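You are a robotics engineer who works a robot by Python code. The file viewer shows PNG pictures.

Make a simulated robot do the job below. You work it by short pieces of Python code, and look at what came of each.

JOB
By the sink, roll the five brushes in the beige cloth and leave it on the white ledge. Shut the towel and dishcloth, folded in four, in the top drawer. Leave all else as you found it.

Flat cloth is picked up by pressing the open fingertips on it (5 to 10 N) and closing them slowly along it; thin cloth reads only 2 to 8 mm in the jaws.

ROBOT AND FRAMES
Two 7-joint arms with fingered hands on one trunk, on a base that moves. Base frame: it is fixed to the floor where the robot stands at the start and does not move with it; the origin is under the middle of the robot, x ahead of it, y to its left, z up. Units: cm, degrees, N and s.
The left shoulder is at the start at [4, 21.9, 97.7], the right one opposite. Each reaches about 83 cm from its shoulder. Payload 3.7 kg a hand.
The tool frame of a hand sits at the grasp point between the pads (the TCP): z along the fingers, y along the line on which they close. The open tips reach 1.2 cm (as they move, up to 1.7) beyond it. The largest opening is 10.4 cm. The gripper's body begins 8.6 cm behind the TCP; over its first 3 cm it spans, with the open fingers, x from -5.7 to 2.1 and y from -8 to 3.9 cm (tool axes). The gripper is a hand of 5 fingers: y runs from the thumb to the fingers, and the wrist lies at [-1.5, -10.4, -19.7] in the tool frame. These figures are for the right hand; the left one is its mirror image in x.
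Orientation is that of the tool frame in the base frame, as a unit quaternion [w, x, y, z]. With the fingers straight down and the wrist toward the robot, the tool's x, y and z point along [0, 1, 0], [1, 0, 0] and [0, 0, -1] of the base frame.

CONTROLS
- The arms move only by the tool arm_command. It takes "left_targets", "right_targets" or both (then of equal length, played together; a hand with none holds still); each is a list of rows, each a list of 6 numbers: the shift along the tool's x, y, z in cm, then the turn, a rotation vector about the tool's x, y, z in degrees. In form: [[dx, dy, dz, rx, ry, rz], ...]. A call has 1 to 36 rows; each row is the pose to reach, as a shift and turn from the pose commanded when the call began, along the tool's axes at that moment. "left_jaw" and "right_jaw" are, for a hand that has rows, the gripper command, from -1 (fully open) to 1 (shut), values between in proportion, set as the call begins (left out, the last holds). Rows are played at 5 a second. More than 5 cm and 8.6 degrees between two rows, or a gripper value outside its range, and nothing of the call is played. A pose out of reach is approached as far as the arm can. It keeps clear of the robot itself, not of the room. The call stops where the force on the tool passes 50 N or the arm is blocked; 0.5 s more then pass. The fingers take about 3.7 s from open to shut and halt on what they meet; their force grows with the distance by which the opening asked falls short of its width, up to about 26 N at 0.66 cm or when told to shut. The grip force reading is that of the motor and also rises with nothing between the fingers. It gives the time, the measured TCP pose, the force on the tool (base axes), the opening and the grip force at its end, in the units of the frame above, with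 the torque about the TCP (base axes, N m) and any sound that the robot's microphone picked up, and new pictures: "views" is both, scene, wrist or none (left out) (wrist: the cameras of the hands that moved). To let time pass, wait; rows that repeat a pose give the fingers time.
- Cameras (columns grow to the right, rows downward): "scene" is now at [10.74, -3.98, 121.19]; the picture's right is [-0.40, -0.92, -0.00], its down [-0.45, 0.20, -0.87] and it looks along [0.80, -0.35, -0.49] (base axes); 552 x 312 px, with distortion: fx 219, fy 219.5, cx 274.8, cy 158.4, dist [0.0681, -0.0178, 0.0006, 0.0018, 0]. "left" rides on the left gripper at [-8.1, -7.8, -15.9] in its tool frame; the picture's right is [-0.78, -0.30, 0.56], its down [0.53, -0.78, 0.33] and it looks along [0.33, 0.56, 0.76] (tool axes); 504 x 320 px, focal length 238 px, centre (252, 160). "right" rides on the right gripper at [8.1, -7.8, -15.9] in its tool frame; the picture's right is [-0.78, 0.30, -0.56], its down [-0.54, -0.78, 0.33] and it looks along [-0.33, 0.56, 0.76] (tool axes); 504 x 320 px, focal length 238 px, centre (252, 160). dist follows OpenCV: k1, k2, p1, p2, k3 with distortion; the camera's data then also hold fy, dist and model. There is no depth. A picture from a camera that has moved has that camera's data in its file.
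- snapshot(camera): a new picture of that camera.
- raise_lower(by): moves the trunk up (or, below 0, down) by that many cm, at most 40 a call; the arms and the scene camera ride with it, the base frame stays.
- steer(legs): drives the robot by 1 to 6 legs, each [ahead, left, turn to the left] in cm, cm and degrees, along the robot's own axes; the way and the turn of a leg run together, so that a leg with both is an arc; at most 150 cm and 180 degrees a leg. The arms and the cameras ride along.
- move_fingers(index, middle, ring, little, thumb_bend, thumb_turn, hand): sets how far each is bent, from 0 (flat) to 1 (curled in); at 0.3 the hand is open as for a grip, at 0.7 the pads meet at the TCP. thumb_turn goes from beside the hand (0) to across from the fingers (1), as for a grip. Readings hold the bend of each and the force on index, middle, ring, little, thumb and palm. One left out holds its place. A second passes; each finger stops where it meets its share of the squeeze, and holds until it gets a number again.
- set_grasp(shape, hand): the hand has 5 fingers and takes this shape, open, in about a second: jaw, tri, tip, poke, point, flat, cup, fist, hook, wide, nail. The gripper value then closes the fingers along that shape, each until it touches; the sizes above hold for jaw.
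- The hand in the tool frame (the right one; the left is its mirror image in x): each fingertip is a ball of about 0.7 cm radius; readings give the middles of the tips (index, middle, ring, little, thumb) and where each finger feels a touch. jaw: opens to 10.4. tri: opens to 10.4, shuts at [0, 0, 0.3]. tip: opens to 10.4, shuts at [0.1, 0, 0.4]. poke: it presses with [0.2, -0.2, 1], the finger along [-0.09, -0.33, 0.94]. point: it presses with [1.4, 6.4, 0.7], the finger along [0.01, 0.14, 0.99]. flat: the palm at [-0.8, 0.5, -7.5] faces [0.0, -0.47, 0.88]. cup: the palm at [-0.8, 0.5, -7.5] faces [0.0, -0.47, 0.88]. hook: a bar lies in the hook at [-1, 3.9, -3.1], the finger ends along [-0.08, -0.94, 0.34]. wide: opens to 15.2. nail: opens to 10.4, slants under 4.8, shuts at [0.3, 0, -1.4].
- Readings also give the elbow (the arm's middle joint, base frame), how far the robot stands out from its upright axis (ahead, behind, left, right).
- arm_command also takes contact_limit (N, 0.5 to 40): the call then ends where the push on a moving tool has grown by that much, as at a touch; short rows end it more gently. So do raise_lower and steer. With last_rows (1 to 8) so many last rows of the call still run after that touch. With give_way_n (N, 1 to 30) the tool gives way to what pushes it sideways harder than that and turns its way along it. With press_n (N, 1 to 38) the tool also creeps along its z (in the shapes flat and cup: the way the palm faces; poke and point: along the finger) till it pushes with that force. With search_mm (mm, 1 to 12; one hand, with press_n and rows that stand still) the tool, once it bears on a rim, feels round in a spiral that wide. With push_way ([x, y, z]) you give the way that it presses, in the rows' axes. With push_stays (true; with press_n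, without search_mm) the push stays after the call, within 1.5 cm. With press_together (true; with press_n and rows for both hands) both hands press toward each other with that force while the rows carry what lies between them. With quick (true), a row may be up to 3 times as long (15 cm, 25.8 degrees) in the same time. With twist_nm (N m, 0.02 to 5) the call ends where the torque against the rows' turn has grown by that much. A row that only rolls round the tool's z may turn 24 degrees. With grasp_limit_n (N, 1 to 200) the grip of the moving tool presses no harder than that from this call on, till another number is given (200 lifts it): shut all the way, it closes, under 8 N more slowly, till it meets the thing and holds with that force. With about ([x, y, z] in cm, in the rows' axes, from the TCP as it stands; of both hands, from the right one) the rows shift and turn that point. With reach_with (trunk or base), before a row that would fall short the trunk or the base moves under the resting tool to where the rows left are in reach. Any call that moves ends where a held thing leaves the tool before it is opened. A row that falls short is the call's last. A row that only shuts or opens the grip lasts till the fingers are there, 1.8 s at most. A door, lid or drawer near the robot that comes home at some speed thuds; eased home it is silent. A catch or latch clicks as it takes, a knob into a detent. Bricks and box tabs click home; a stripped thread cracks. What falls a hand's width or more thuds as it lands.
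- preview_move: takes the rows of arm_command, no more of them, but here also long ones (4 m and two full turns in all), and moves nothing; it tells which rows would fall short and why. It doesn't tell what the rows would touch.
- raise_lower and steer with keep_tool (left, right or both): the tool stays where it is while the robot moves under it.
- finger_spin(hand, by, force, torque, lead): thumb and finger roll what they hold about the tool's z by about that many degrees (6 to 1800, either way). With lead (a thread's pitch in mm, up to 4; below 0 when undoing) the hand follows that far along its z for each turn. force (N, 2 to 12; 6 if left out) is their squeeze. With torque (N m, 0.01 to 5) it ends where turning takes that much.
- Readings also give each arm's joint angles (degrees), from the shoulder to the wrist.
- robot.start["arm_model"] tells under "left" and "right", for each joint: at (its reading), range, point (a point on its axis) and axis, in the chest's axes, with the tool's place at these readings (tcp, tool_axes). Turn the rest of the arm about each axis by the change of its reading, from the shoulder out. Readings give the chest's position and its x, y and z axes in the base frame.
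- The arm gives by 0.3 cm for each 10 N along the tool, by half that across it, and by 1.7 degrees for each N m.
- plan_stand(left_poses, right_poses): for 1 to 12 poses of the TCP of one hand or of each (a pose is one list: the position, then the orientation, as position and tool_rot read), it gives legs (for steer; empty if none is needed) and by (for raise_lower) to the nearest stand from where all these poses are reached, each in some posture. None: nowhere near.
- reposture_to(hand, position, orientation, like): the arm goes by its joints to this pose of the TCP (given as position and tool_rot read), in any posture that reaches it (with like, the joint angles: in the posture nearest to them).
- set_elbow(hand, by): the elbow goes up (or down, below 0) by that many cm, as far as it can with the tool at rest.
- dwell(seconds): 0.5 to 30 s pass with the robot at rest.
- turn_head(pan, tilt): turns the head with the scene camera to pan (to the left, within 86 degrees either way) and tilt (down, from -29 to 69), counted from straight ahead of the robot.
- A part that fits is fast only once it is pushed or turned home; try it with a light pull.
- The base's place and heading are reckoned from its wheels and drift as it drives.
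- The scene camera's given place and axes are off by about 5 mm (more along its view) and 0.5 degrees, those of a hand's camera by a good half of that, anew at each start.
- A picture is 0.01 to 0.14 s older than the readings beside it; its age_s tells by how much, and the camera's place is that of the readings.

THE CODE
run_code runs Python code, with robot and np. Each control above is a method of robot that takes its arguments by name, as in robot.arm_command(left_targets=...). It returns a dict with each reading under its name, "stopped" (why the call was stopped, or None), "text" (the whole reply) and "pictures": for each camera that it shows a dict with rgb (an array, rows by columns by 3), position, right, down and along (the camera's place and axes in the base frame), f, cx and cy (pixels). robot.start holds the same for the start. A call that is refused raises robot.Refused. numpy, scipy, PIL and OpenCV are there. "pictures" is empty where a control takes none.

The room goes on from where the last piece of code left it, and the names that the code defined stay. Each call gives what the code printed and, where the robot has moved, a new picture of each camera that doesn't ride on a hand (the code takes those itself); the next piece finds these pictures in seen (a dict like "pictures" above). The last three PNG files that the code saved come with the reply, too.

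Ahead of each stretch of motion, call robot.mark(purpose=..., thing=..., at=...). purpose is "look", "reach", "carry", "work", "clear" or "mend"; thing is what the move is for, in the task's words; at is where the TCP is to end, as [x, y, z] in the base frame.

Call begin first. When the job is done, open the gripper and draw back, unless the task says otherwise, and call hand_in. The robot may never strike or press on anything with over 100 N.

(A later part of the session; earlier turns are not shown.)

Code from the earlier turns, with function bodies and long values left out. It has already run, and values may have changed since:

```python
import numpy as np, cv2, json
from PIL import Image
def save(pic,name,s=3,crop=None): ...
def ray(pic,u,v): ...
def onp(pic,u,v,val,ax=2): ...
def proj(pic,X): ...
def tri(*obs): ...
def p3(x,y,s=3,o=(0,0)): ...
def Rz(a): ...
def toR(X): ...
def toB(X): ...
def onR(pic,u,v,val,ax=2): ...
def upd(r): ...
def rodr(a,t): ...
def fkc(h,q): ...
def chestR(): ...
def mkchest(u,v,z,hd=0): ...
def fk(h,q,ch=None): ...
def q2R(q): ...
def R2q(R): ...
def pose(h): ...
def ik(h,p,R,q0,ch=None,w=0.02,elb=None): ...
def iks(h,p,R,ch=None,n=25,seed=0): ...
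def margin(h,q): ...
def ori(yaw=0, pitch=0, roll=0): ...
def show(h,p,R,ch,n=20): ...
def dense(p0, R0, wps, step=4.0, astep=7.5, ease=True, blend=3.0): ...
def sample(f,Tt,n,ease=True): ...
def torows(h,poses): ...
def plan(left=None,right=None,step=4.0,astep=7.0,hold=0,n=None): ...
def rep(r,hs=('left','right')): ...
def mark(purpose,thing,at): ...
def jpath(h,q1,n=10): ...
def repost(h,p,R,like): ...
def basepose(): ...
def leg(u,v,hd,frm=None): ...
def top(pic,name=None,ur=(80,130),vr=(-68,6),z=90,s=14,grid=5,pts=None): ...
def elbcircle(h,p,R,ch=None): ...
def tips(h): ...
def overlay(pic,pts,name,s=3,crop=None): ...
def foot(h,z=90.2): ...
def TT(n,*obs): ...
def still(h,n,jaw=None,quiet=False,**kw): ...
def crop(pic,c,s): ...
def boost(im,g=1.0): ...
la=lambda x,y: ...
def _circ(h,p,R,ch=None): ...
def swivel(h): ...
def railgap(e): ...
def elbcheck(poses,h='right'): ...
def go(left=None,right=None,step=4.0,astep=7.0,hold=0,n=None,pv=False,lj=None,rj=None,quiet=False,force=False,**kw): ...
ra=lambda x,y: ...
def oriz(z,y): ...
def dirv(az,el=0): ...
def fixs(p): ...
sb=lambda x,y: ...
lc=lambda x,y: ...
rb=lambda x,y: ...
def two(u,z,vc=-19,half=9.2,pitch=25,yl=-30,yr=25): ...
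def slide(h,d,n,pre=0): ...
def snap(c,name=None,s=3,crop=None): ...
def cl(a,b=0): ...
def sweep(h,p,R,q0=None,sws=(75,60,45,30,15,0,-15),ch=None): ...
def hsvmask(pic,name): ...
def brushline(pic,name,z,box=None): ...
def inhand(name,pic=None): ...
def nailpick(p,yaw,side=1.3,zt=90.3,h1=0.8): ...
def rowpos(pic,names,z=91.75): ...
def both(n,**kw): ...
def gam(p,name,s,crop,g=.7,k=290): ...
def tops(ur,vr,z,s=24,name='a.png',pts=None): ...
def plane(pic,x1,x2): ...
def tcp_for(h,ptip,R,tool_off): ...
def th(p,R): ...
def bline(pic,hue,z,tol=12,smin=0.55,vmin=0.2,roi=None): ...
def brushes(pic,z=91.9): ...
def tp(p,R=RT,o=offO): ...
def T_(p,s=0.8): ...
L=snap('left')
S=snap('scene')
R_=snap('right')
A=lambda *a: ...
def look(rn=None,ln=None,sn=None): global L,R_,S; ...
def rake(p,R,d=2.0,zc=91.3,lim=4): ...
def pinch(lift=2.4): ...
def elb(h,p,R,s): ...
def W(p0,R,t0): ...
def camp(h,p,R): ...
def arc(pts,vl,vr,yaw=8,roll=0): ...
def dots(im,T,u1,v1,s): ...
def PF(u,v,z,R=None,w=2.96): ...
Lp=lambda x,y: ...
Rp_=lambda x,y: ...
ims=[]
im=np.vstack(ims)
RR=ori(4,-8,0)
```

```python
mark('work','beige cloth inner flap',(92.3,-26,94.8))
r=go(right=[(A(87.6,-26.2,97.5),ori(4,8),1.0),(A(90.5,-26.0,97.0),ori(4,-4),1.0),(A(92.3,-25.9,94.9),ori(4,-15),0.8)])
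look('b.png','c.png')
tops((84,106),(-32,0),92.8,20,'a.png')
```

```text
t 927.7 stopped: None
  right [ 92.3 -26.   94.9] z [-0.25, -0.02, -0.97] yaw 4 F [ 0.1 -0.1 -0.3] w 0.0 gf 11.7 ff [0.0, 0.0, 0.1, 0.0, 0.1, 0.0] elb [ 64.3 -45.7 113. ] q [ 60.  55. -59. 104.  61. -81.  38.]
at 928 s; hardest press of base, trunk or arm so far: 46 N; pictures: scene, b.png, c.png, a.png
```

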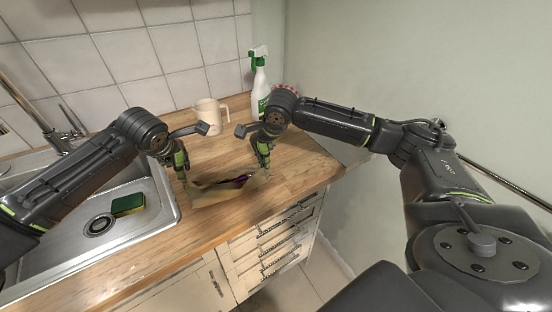

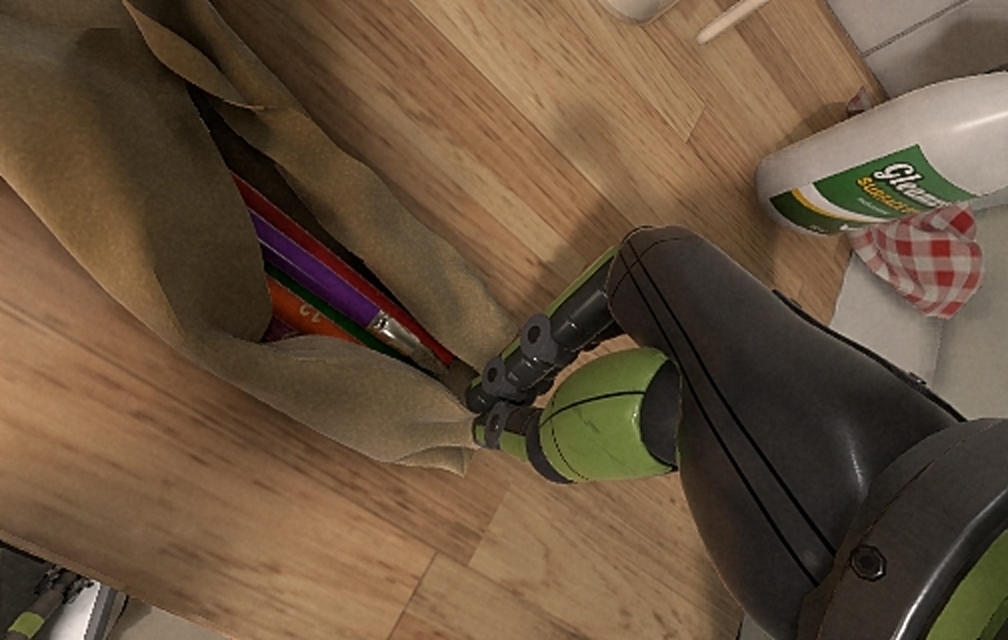

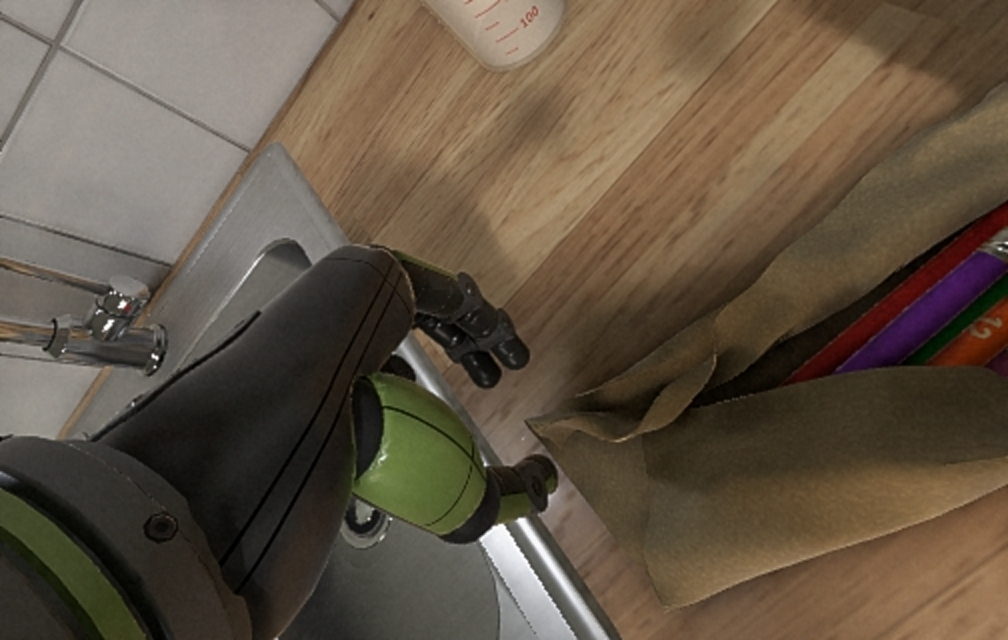

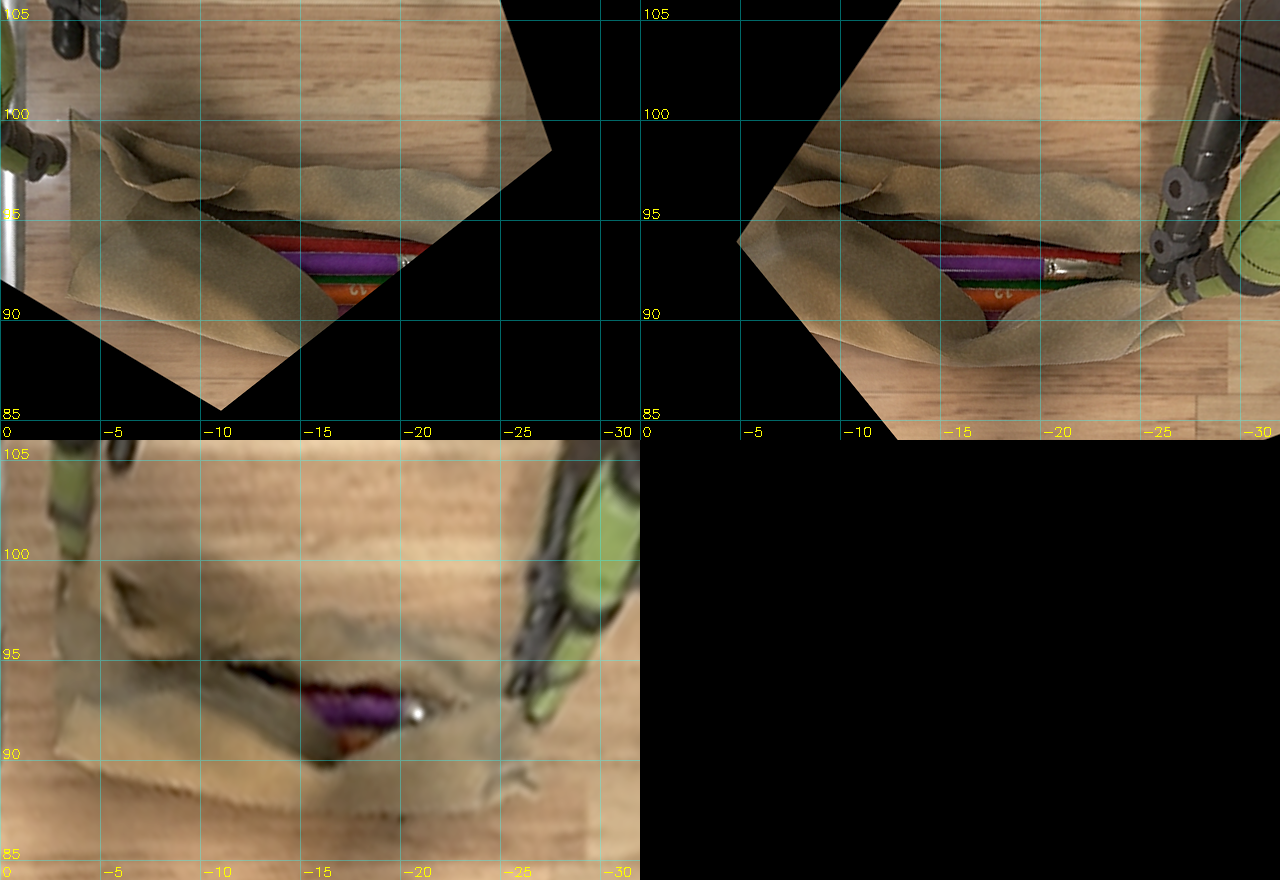

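```python
mark('mend','beige cloth near flap',(88,-27,98.2))
RL=ori(-25,-26,-12); RR=ori(8,0,16)
def PFL(u,v,z,R,w=3.6): return A(u,v,z)-R@A(0.25,w/2+0.72,0.37)
pl2=PFL(97.0,-14.8,95.3,RL); pr2=A(88.0,-27,98.3)
print(camp('left',pl2,RL),camp('right',pr2,RR))
r=go(right=[(A(90.5,-26.3,97.3),ori(6,-8,8),1.0),(pr2,RR,0.9)],left=[(pl2+[0.5,3,1.5],RL,2),(pl2,RL,1.5)],astep=5)
print(tips('left'))
look('b.png','c.png')
tops((84,106),(-32,0),94.3,20,'a.png')
```

```text
[ 93.6 -18.5 115.7] [ 79.8 -24.7 115.8]
t 930.0 stopped: None
  left [ 95.2 -14.1  96.8] z [-0.48, -0.0, -0.88] yaw -25 F [-1.7  1.   0.5] w 3.62 gf 0.0 ff [0.0, 0.1, 0.0, 0.0, 0.0, 0.1] elb [ 77.6  14.3 118.8] q [ 84. -12. -84.  42.  83. -76.  36.]
  right [ 88.  -27.   98.3] z [-0.04, 0.27, -0.96] yaw 8 F [ 0.  -0.9 -0.3] w 0.0 gf 11.2 ff [0.0, 0.0, 0.0, 0.0, 0.1, 0.0] elb [ 53.9 -51.2 117. ] q [ 46.  77. -51. 118.  73. -52.  37.]
[[ 96.8 -15.7  95.5]
 [ 97.3 -14.2  95.1]
 [ 98.1 -11.4 101.5]
 [ 98.6 -10.4 101.9]
 [ 92.8 -13.   97.7]]
at 930 s; hardest press of base, trunk or arm so far: 46 N; pictures: scene, b.png, c.png, a.png
```

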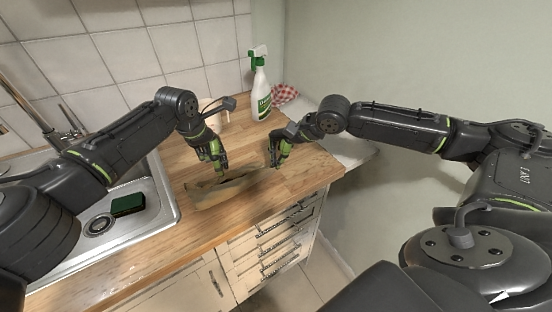

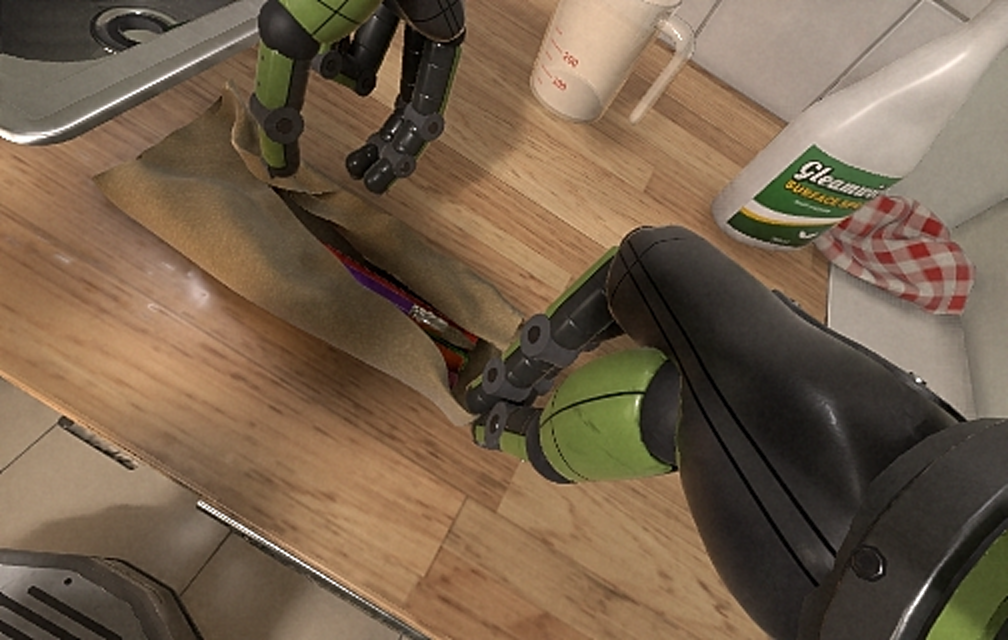

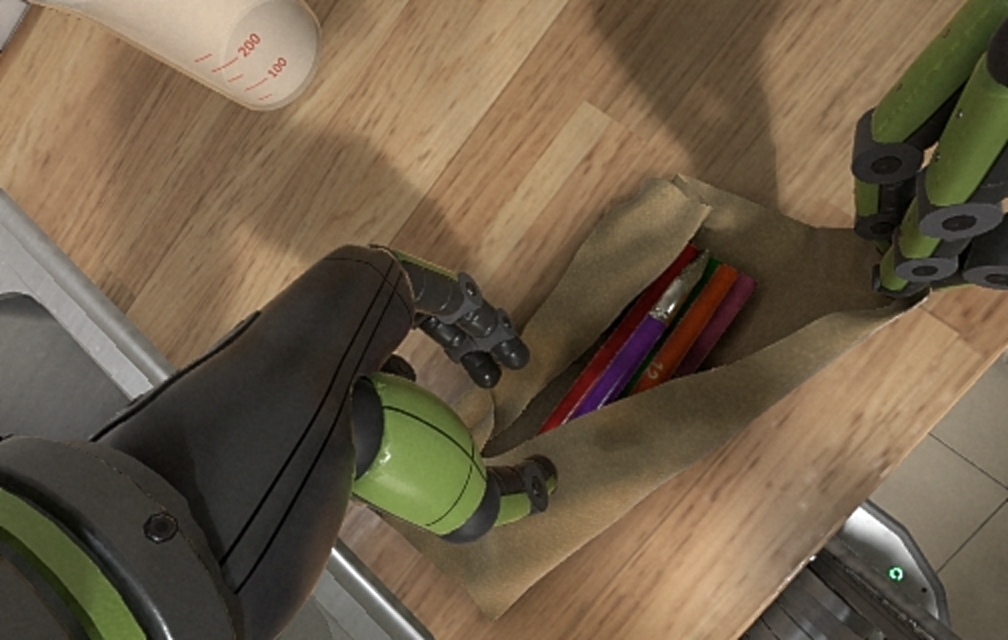

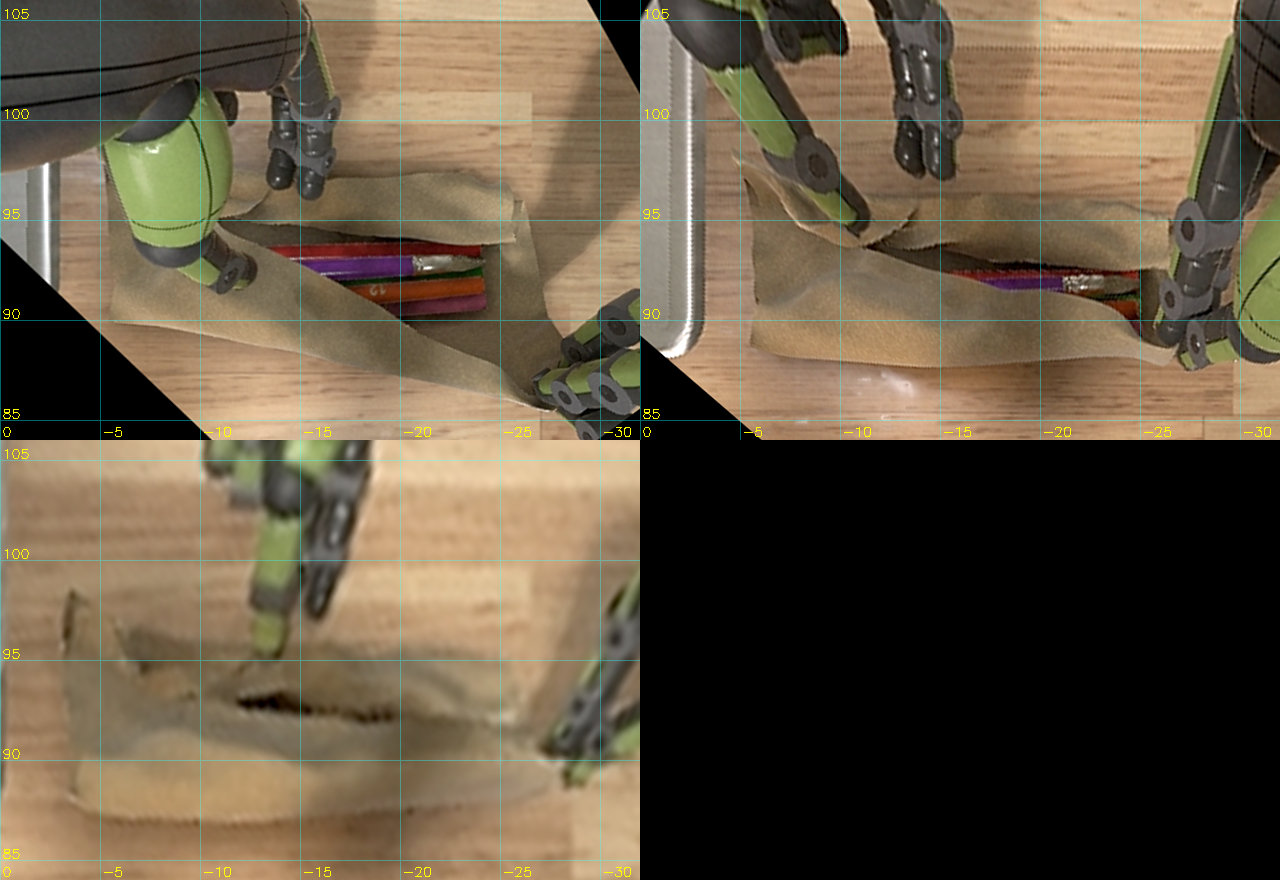

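```python
RL=ori(-32,-22,-12); RR=ori(8,0,26)
Fs=[(94.0,-18.6,94.9,1.2),(91.0,-17.8,94.65,0.7),(90.9,-14.5,94.7,0.7),(91.0,-11.3,94.9,0.7)]
Lw=[(PFL(u,v,z,RL),RL,s) for u,v,z,s in Fs]
print([round(np.linalg.norm(camp('left',a[0],RL)-camp('right',pr2,RR)),1) for a in Lw], [ (a[0]+RL@A(1.1,2.52,.4)).round(1) for a in Lw])
mark('work','beige cloth near flap',Lw[-1][0])
r=go(right=[(pr2,RR),(pr2,RR,0.1)],left=Lw[:1],astep=4,quiet=True)
r=go(left=Lw[1:],contact_limit=3)
print(tips('left'))
look('b.png','c.png')
tops((84,106),(-32,0),94.8,20,'a.png')
```

```text
[np.float64(11.0), np.float64(9.5), np.float64(12.2), np.float64(15.1)] [array([ 94.4, -17.9,  94.7]), array([ 91.4, -17.1,  94.5]), array([ 91.3, -13.8,  94.5]), array([ 91.4, -10.6,  94.7])]
t 936.0 stopped: None
  left [ 89.1 -10.3  96.2] z [-0.42, 0.01, -0.91] yaw -32 F [-1.2  0.4 -0.1] w 3.64 gf 0.1 ff [0.0, 0.1, 0.0, 0.1, 0.1, 0.1] elb [ 78.8  23.5 117.4] q [ 82.   4. -86.  77.  78. -73.  47.]
[[ 90.5 -12.2  95.1]
 [ 91.3 -10.7  94.7]
 [ 92.   -7.8 101. ]
 [ 92.7  -6.8 101.3]
 [ 86.8  -8.8  96.9]]
at 936 s; hardest press of base, trunk or arm so far: 46 N; pictures: scene, b.png, c.png, a.png
```

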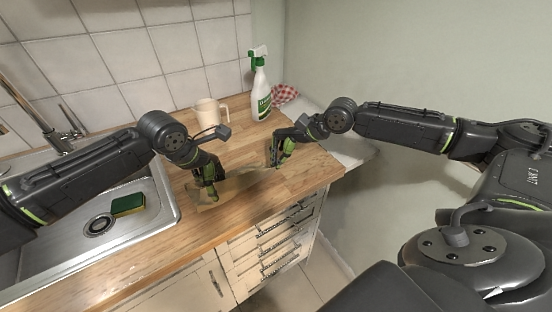

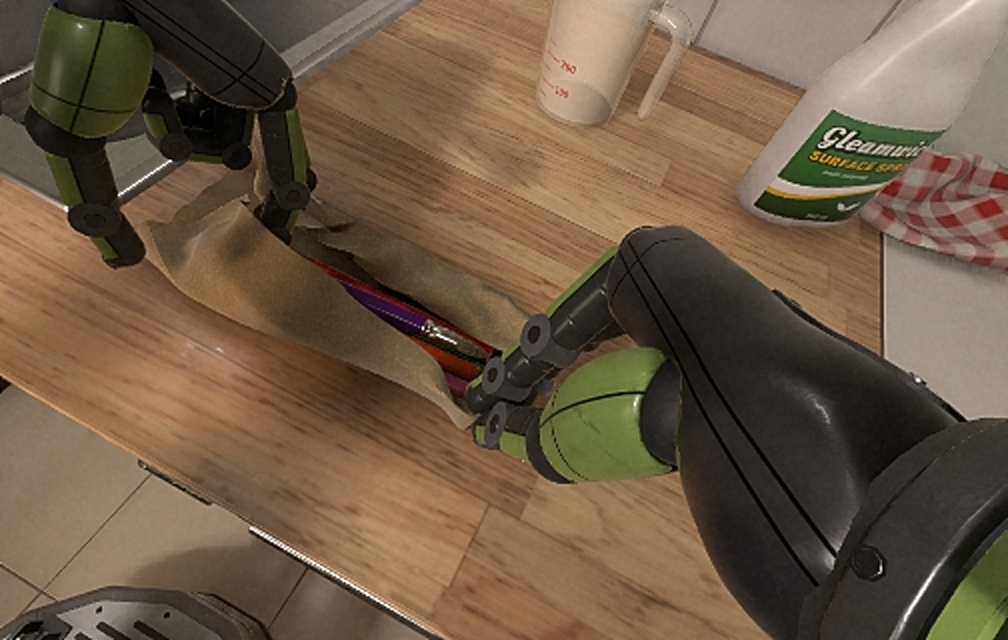

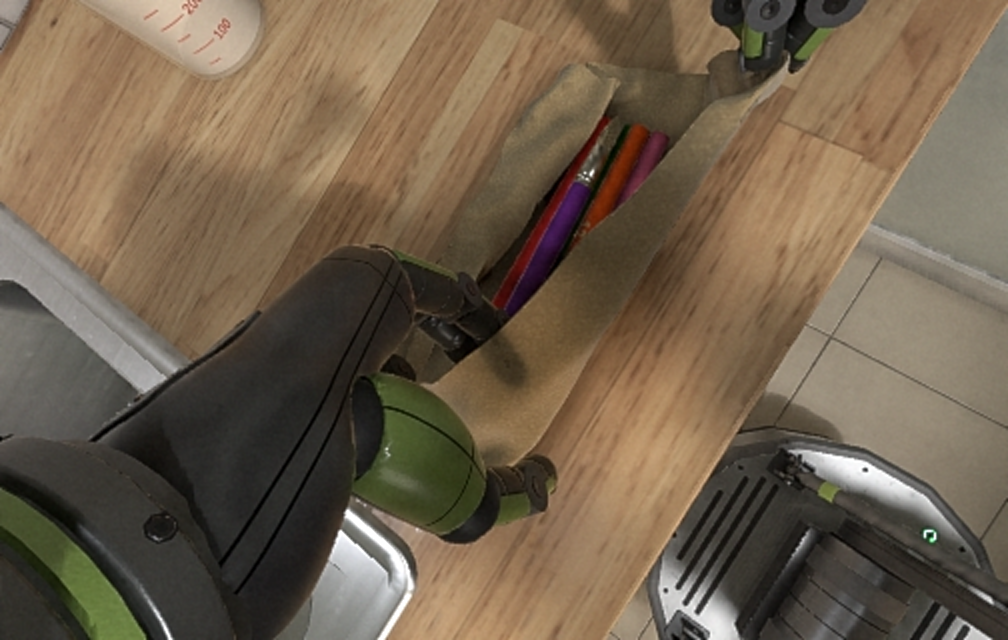

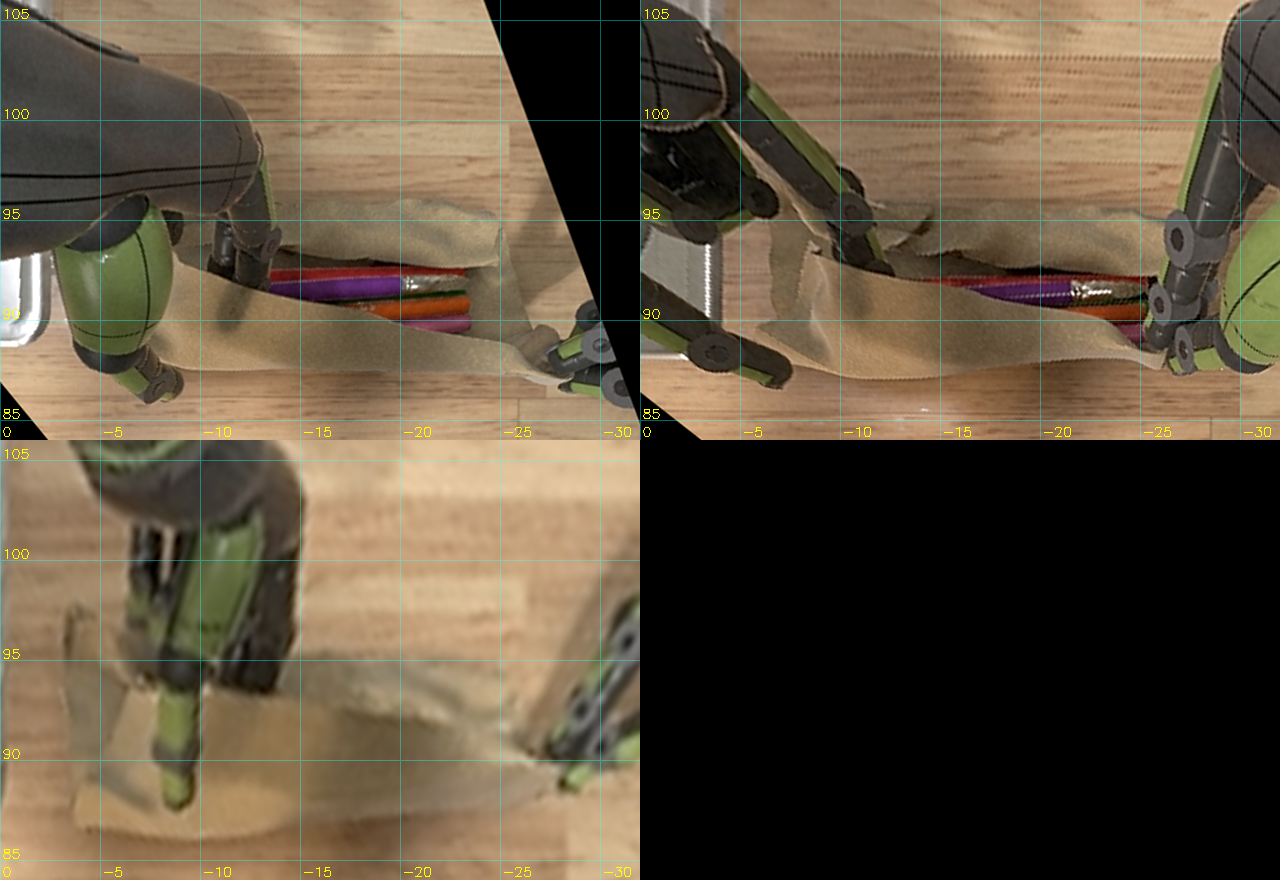

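```python
RL=ori(-22,-22,-8)
p1=PFL(91.5,-9.4,95.3,RL)
r=go(left=[(p1,RL,0.6)],astep=4,quiet=True)
r=go(left=[(p1+1.6*RL[:,1],RL,0.28)],lj=1,hold=3,grasp_limit_n=11)
print(tips('left'))
look('b.png','c.png')
gam(R_,'b.png',5,(20,40,240,220))
tops((84,106),(-32,0),94.8,20,'a.png')
```

```text
t 941.0 stopped: None
  left [90.9 -9.2 96. ] z [-0.39, 0.0, -0.92] yaw -22 F [-2.1 -1.1  0.2] w 0.0 gf 11.4 ff [0.0, 0.0, 0.0, 0.0, 0.0, 0.0] elb [ 78.9  23.2 118.4] q [ 84.   4. -88.  76.  76. -74.  55.]
[[ 90.2 -10.   96.1]
 [ 90.9  -8.6  95.5]
 [ 93.7  -6.8 101.9]
 [ 94.3  -5.6 102.2]
 [ 90.   -8.7  96. ]]
at 943 s; hardest press of base, trunk or arm so far: 46 N; pictures: scene, c.png, b.png, a.png
```

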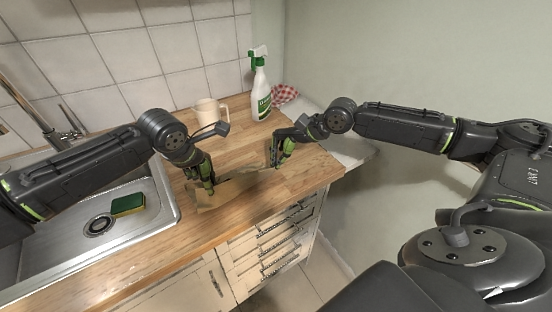

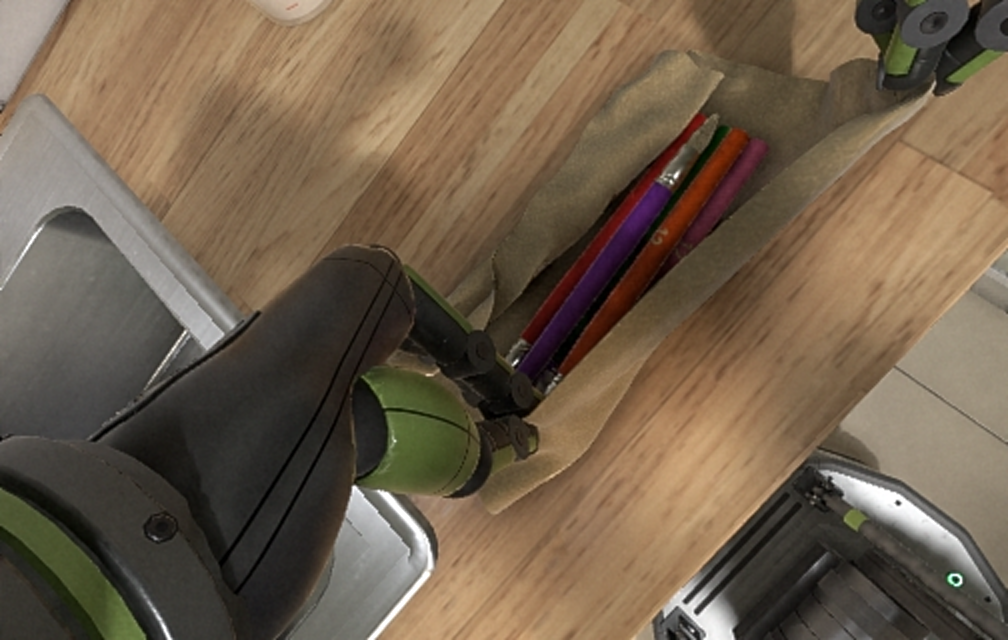

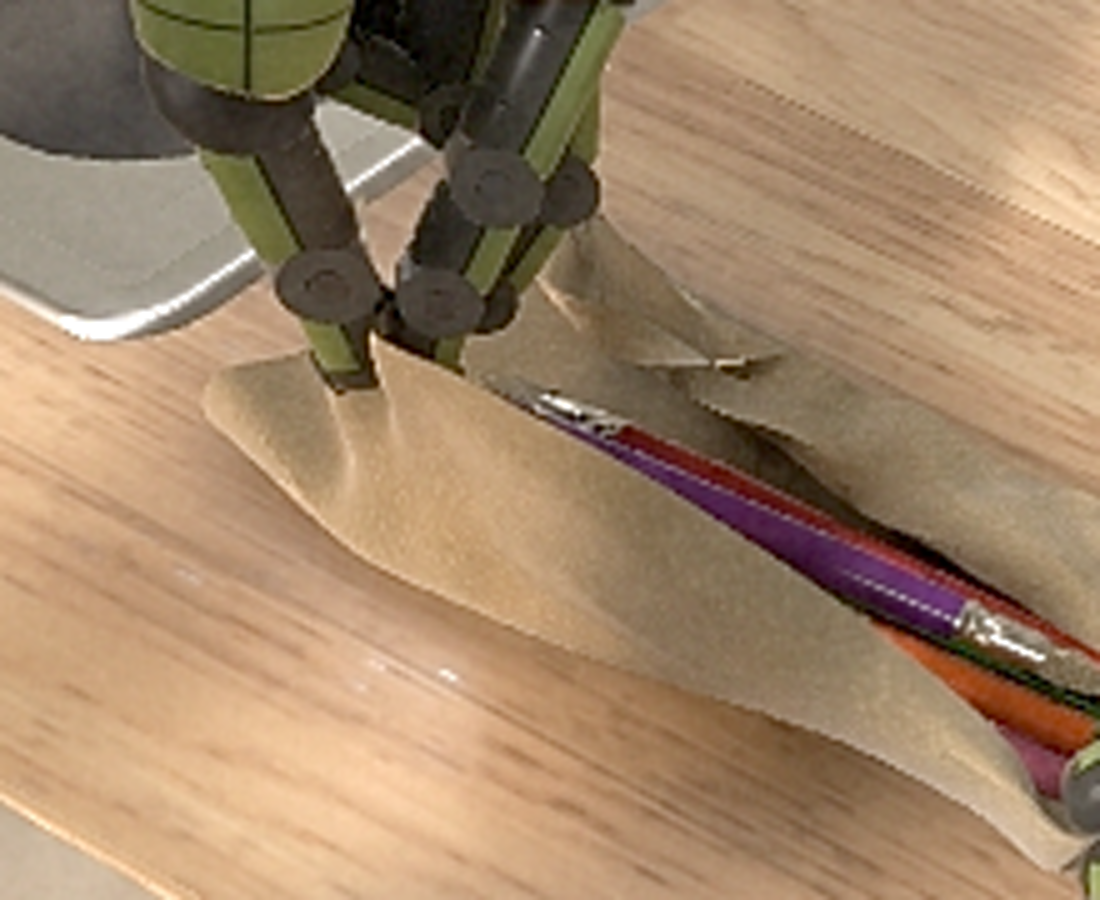

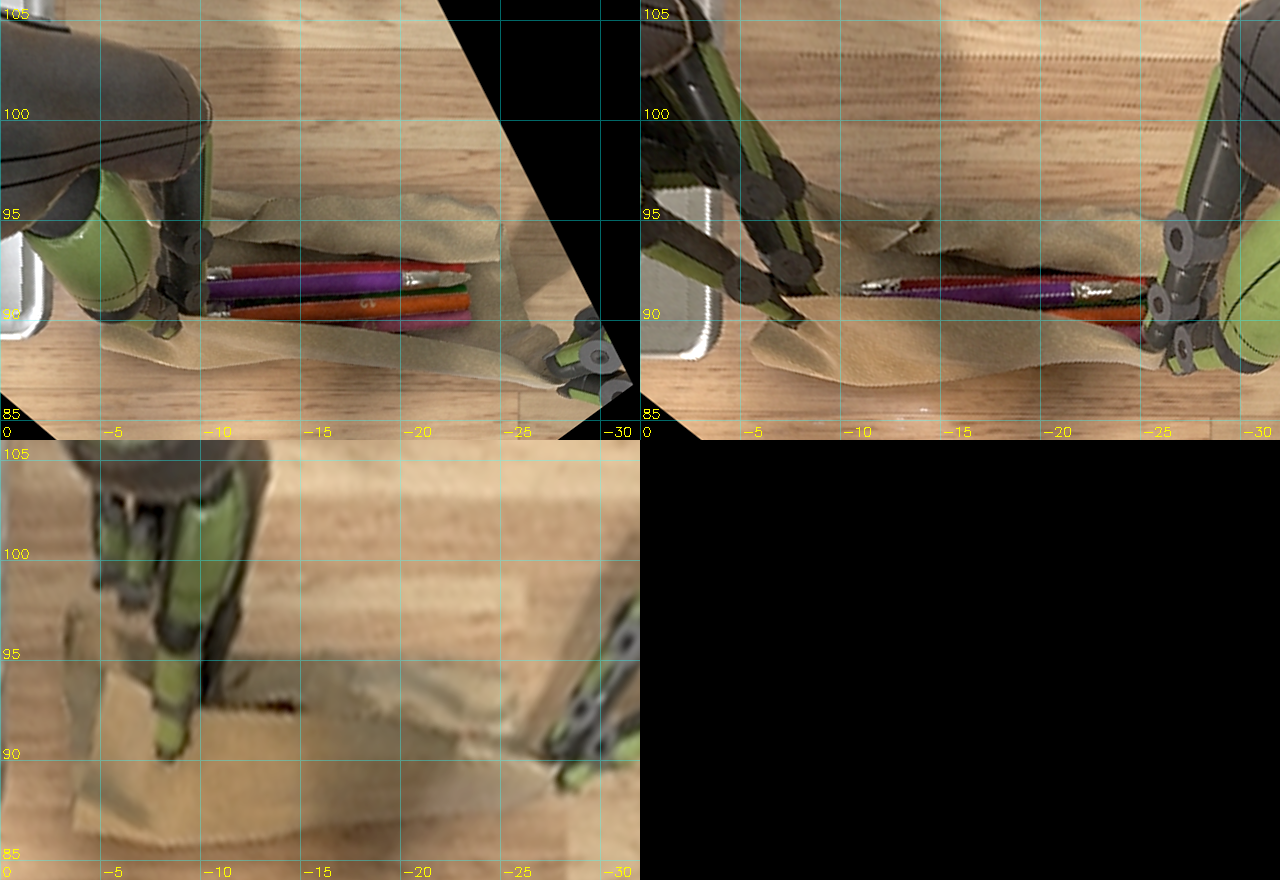

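```python
mark('work','beige cloth inner flap',(93.5,-26.2,95))
RL=ori(-15,-22,-6); RR=ori(10,-20,8)
def PP_(u,v,z,R): return A(u,v,z)-0.35*R[:,2]
Lw=[(PP_(91.0,-6.9,96.9,ori(-18,-20,-8)),ori(-18,-20,-8),0.8),(PP_(92.8,-6.7,96.0,RL),RL,0.8),(PP_(93.9,-6.7,94.7,RL),RL,0.7)]
Rw=[(PP_(90.0,-26.4,97.2,ori(9,-8,16)),ori(9,-8,16),0.8),(PP_(92.0,-26.3,96.1,RR),RR,0.8),(PP_(93.2,-26.3,94.6,RR),RR,0.7)]
print([round(np.linalg.norm(camp('left',*a[:2])-camp('right',*b[:2])),1) for a,b in zip(Lw,Rw)])
r=go(left=Lw,right=Rw,astep=4)
look('b.png','c.png')
tops((84,106),(-32,0),93.2,20,'a.png')
```

```text
[np.float64(12.5), np.float64(8.3), np.float64(8.3)]
t 945.5 stopped: None
  left [94.  -6.9 95.1] z [-0.38, -0.01, -0.92] yaw -15 F [-1.9 -6.9 -0.1] w 0.0 gf 11.0 ff [0.0, 0.0, 0.0, 0.0, 0.0, 0.0] elb [ 78.9  23.5 118.2] q [ 83.   4. -89.  71.  74. -75.  56.]
  right [ 93.3 -26.   95. ] z [-0.36, 0.08, -0.93] yaw 10 F [ 0.   6.5 -0.1] w 0.0 gf 11.0 ff [0.0, 0.1, 0.1, 0.0, 0.0, 0.0] elb [ 65.3 -45.  113. ] q [ 61.  53. -58.  93.  72. -80.  28.]
at 945 s; hardest press of base, trunk or arm so far: 46 N; pictures: scene, b.png, c.png, a.png
```

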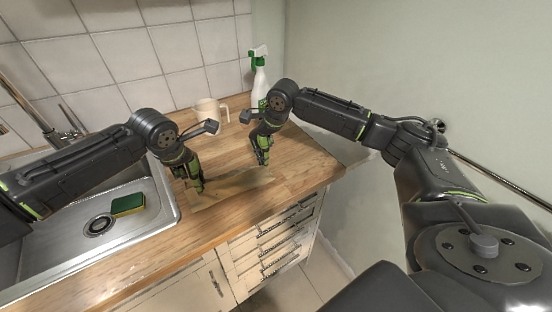

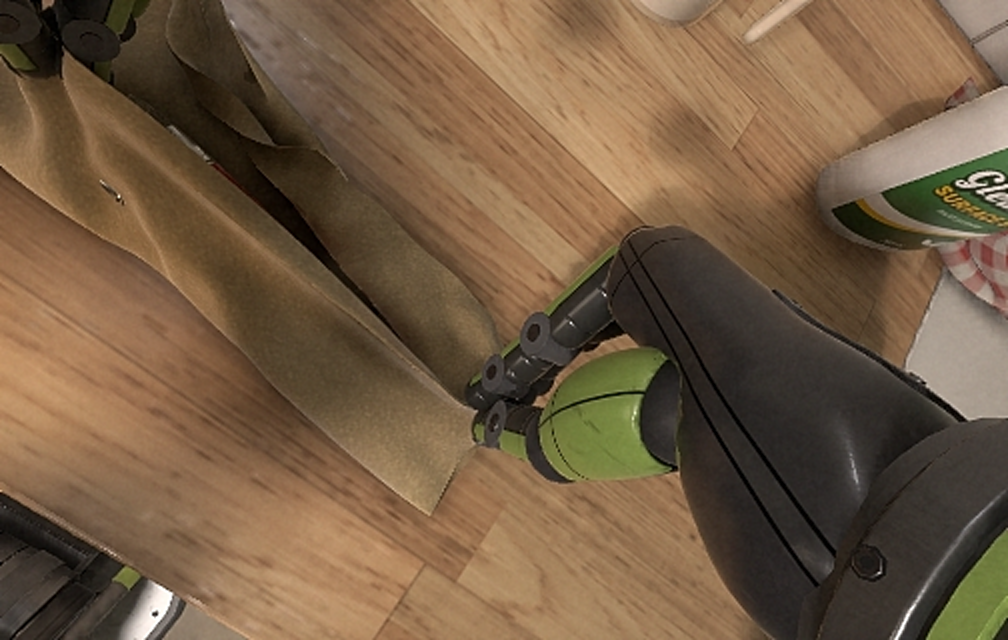

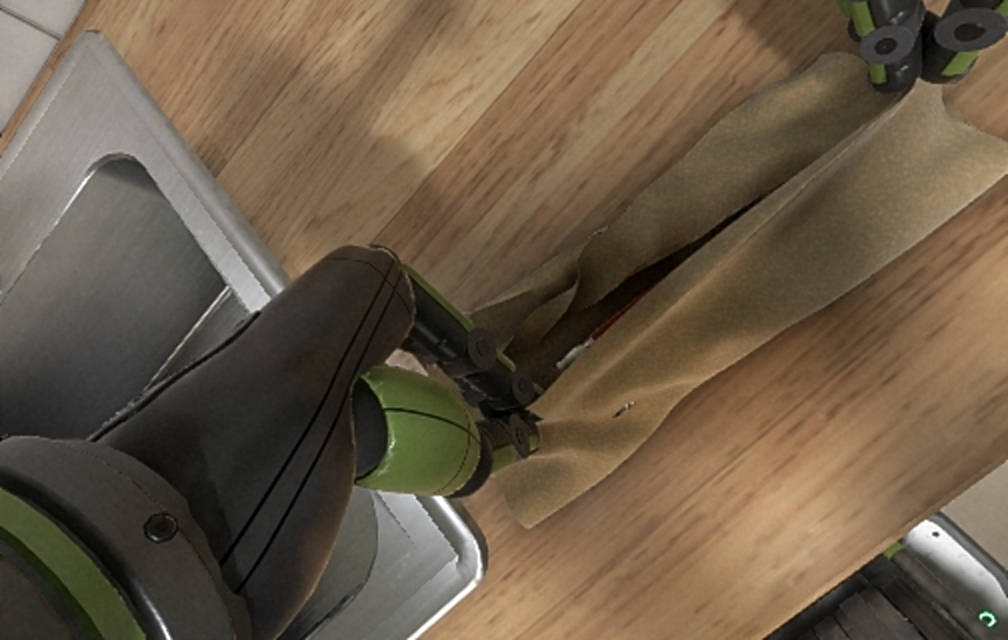

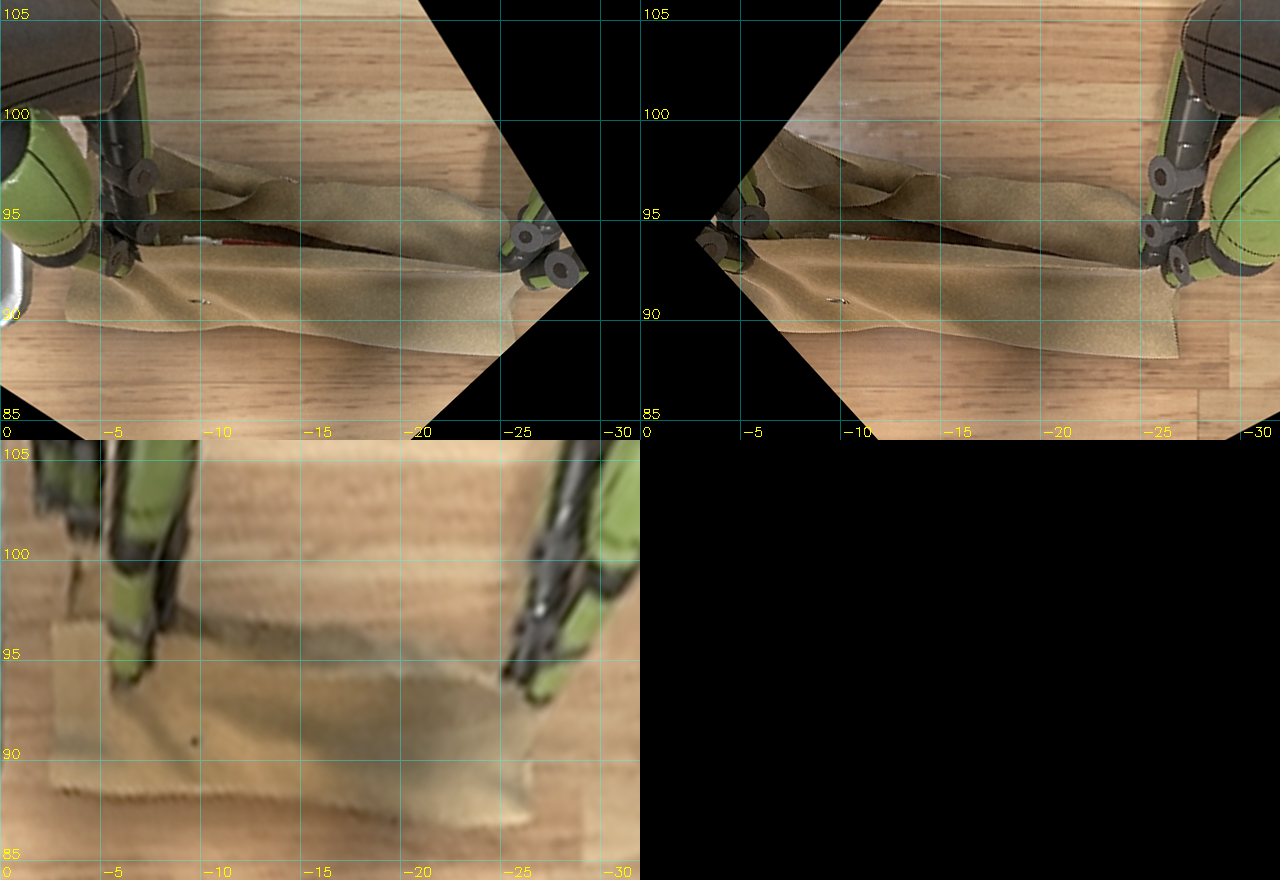

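```python
pl0,Rl=pose('left'); pr0,Rr=pose('right')
r=go(left=[(PP_(94.2,-7.1,94.75,RL),RL,0.5)],right=[(PP_(93.6,-25.9,94.4,RR),RR,0.5)])
mark('clear','beige cloth inner flap',(96,-26,97))
pl0,Rl=pose('left'); pr0,Rr=pose('right')
r=both(2,left_jaw=0.75,right_jaw=0.75)
r=go(left=[(pl0+[1.7,0,0.0],Rl,0.5),(pl0+[2.6,0.3,0.9],ori(-15,-18,-6),0.8),(pl0+[3.5,1.5,3.0],ori(-15,-12,-3),1.2)],right=[(pr0+[1.5,0,0.1],Rr,0.5),(pr0+[2.2,0,1.0],ori(10,-16,6),0.8),(pr0+[2.6,0.5,3.0],ori(8,-12,2),1.2)])
look('b.png','c.png')
tops((84,106),(-32,0),92.5,20,'a.png')
```

```text
t 946.3 stopped: None
  left [94.4 -7.  95.1] z [-0.39, -0.01, -0.92] yaw -15 F [-1.7 -5.5 -0.4] w 0.0 gf 10.9 ff [0.0, 0.0, 0.0, 0.0, 0.1, 0.0] elb [ 78.9  23.2 118.2] q [ 83.   4. -88.  69.  74. -75.  55.]
  right [ 93.7 -26.   94.7] z [-0.36, 0.08, -0.93] yaw 10 F [-0.1  4.9 -0.2] w 0.0 gf 10.8 ff [0.1, 0.1, 0.0, 0.0, 0.0, 0.0] elb [ 65.5 -44.7 112.8] q [ 61.  52. -58.  92.  72. -80.  26.]
t 950.9 stopped: None
  left [97.9 -5.4 97.9] z [-0.22, 0.0, -0.98] yaw -15 F [-1.4  0.9  0. ] w 1.4 gf 0.0 ff [0.0, 0.1, 0.1, 0.0, 0.0, 0.0] elb [ 78.9  24.9 119.8] q [ 86.   7. -88.  73.  67. -73.  56.]
  right [ 96.3 -25.7  97.7] z [-0.21, 0.0, -0.98] yaw 8 F [-0.2 -0.  -0.5] w 1.5 gf 0.1 ff [0.0, 0.0, 0.0, 0.0, 0.1, 0.0] elb [ 66.2 -44.5 113.6] q [ 64.  52. -58.  96.  64. -80.  30.]
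at 951 s; hardest press of base, trunk or arm so far: 46 N; pictures: scene, b.png, c.png, a.png
```

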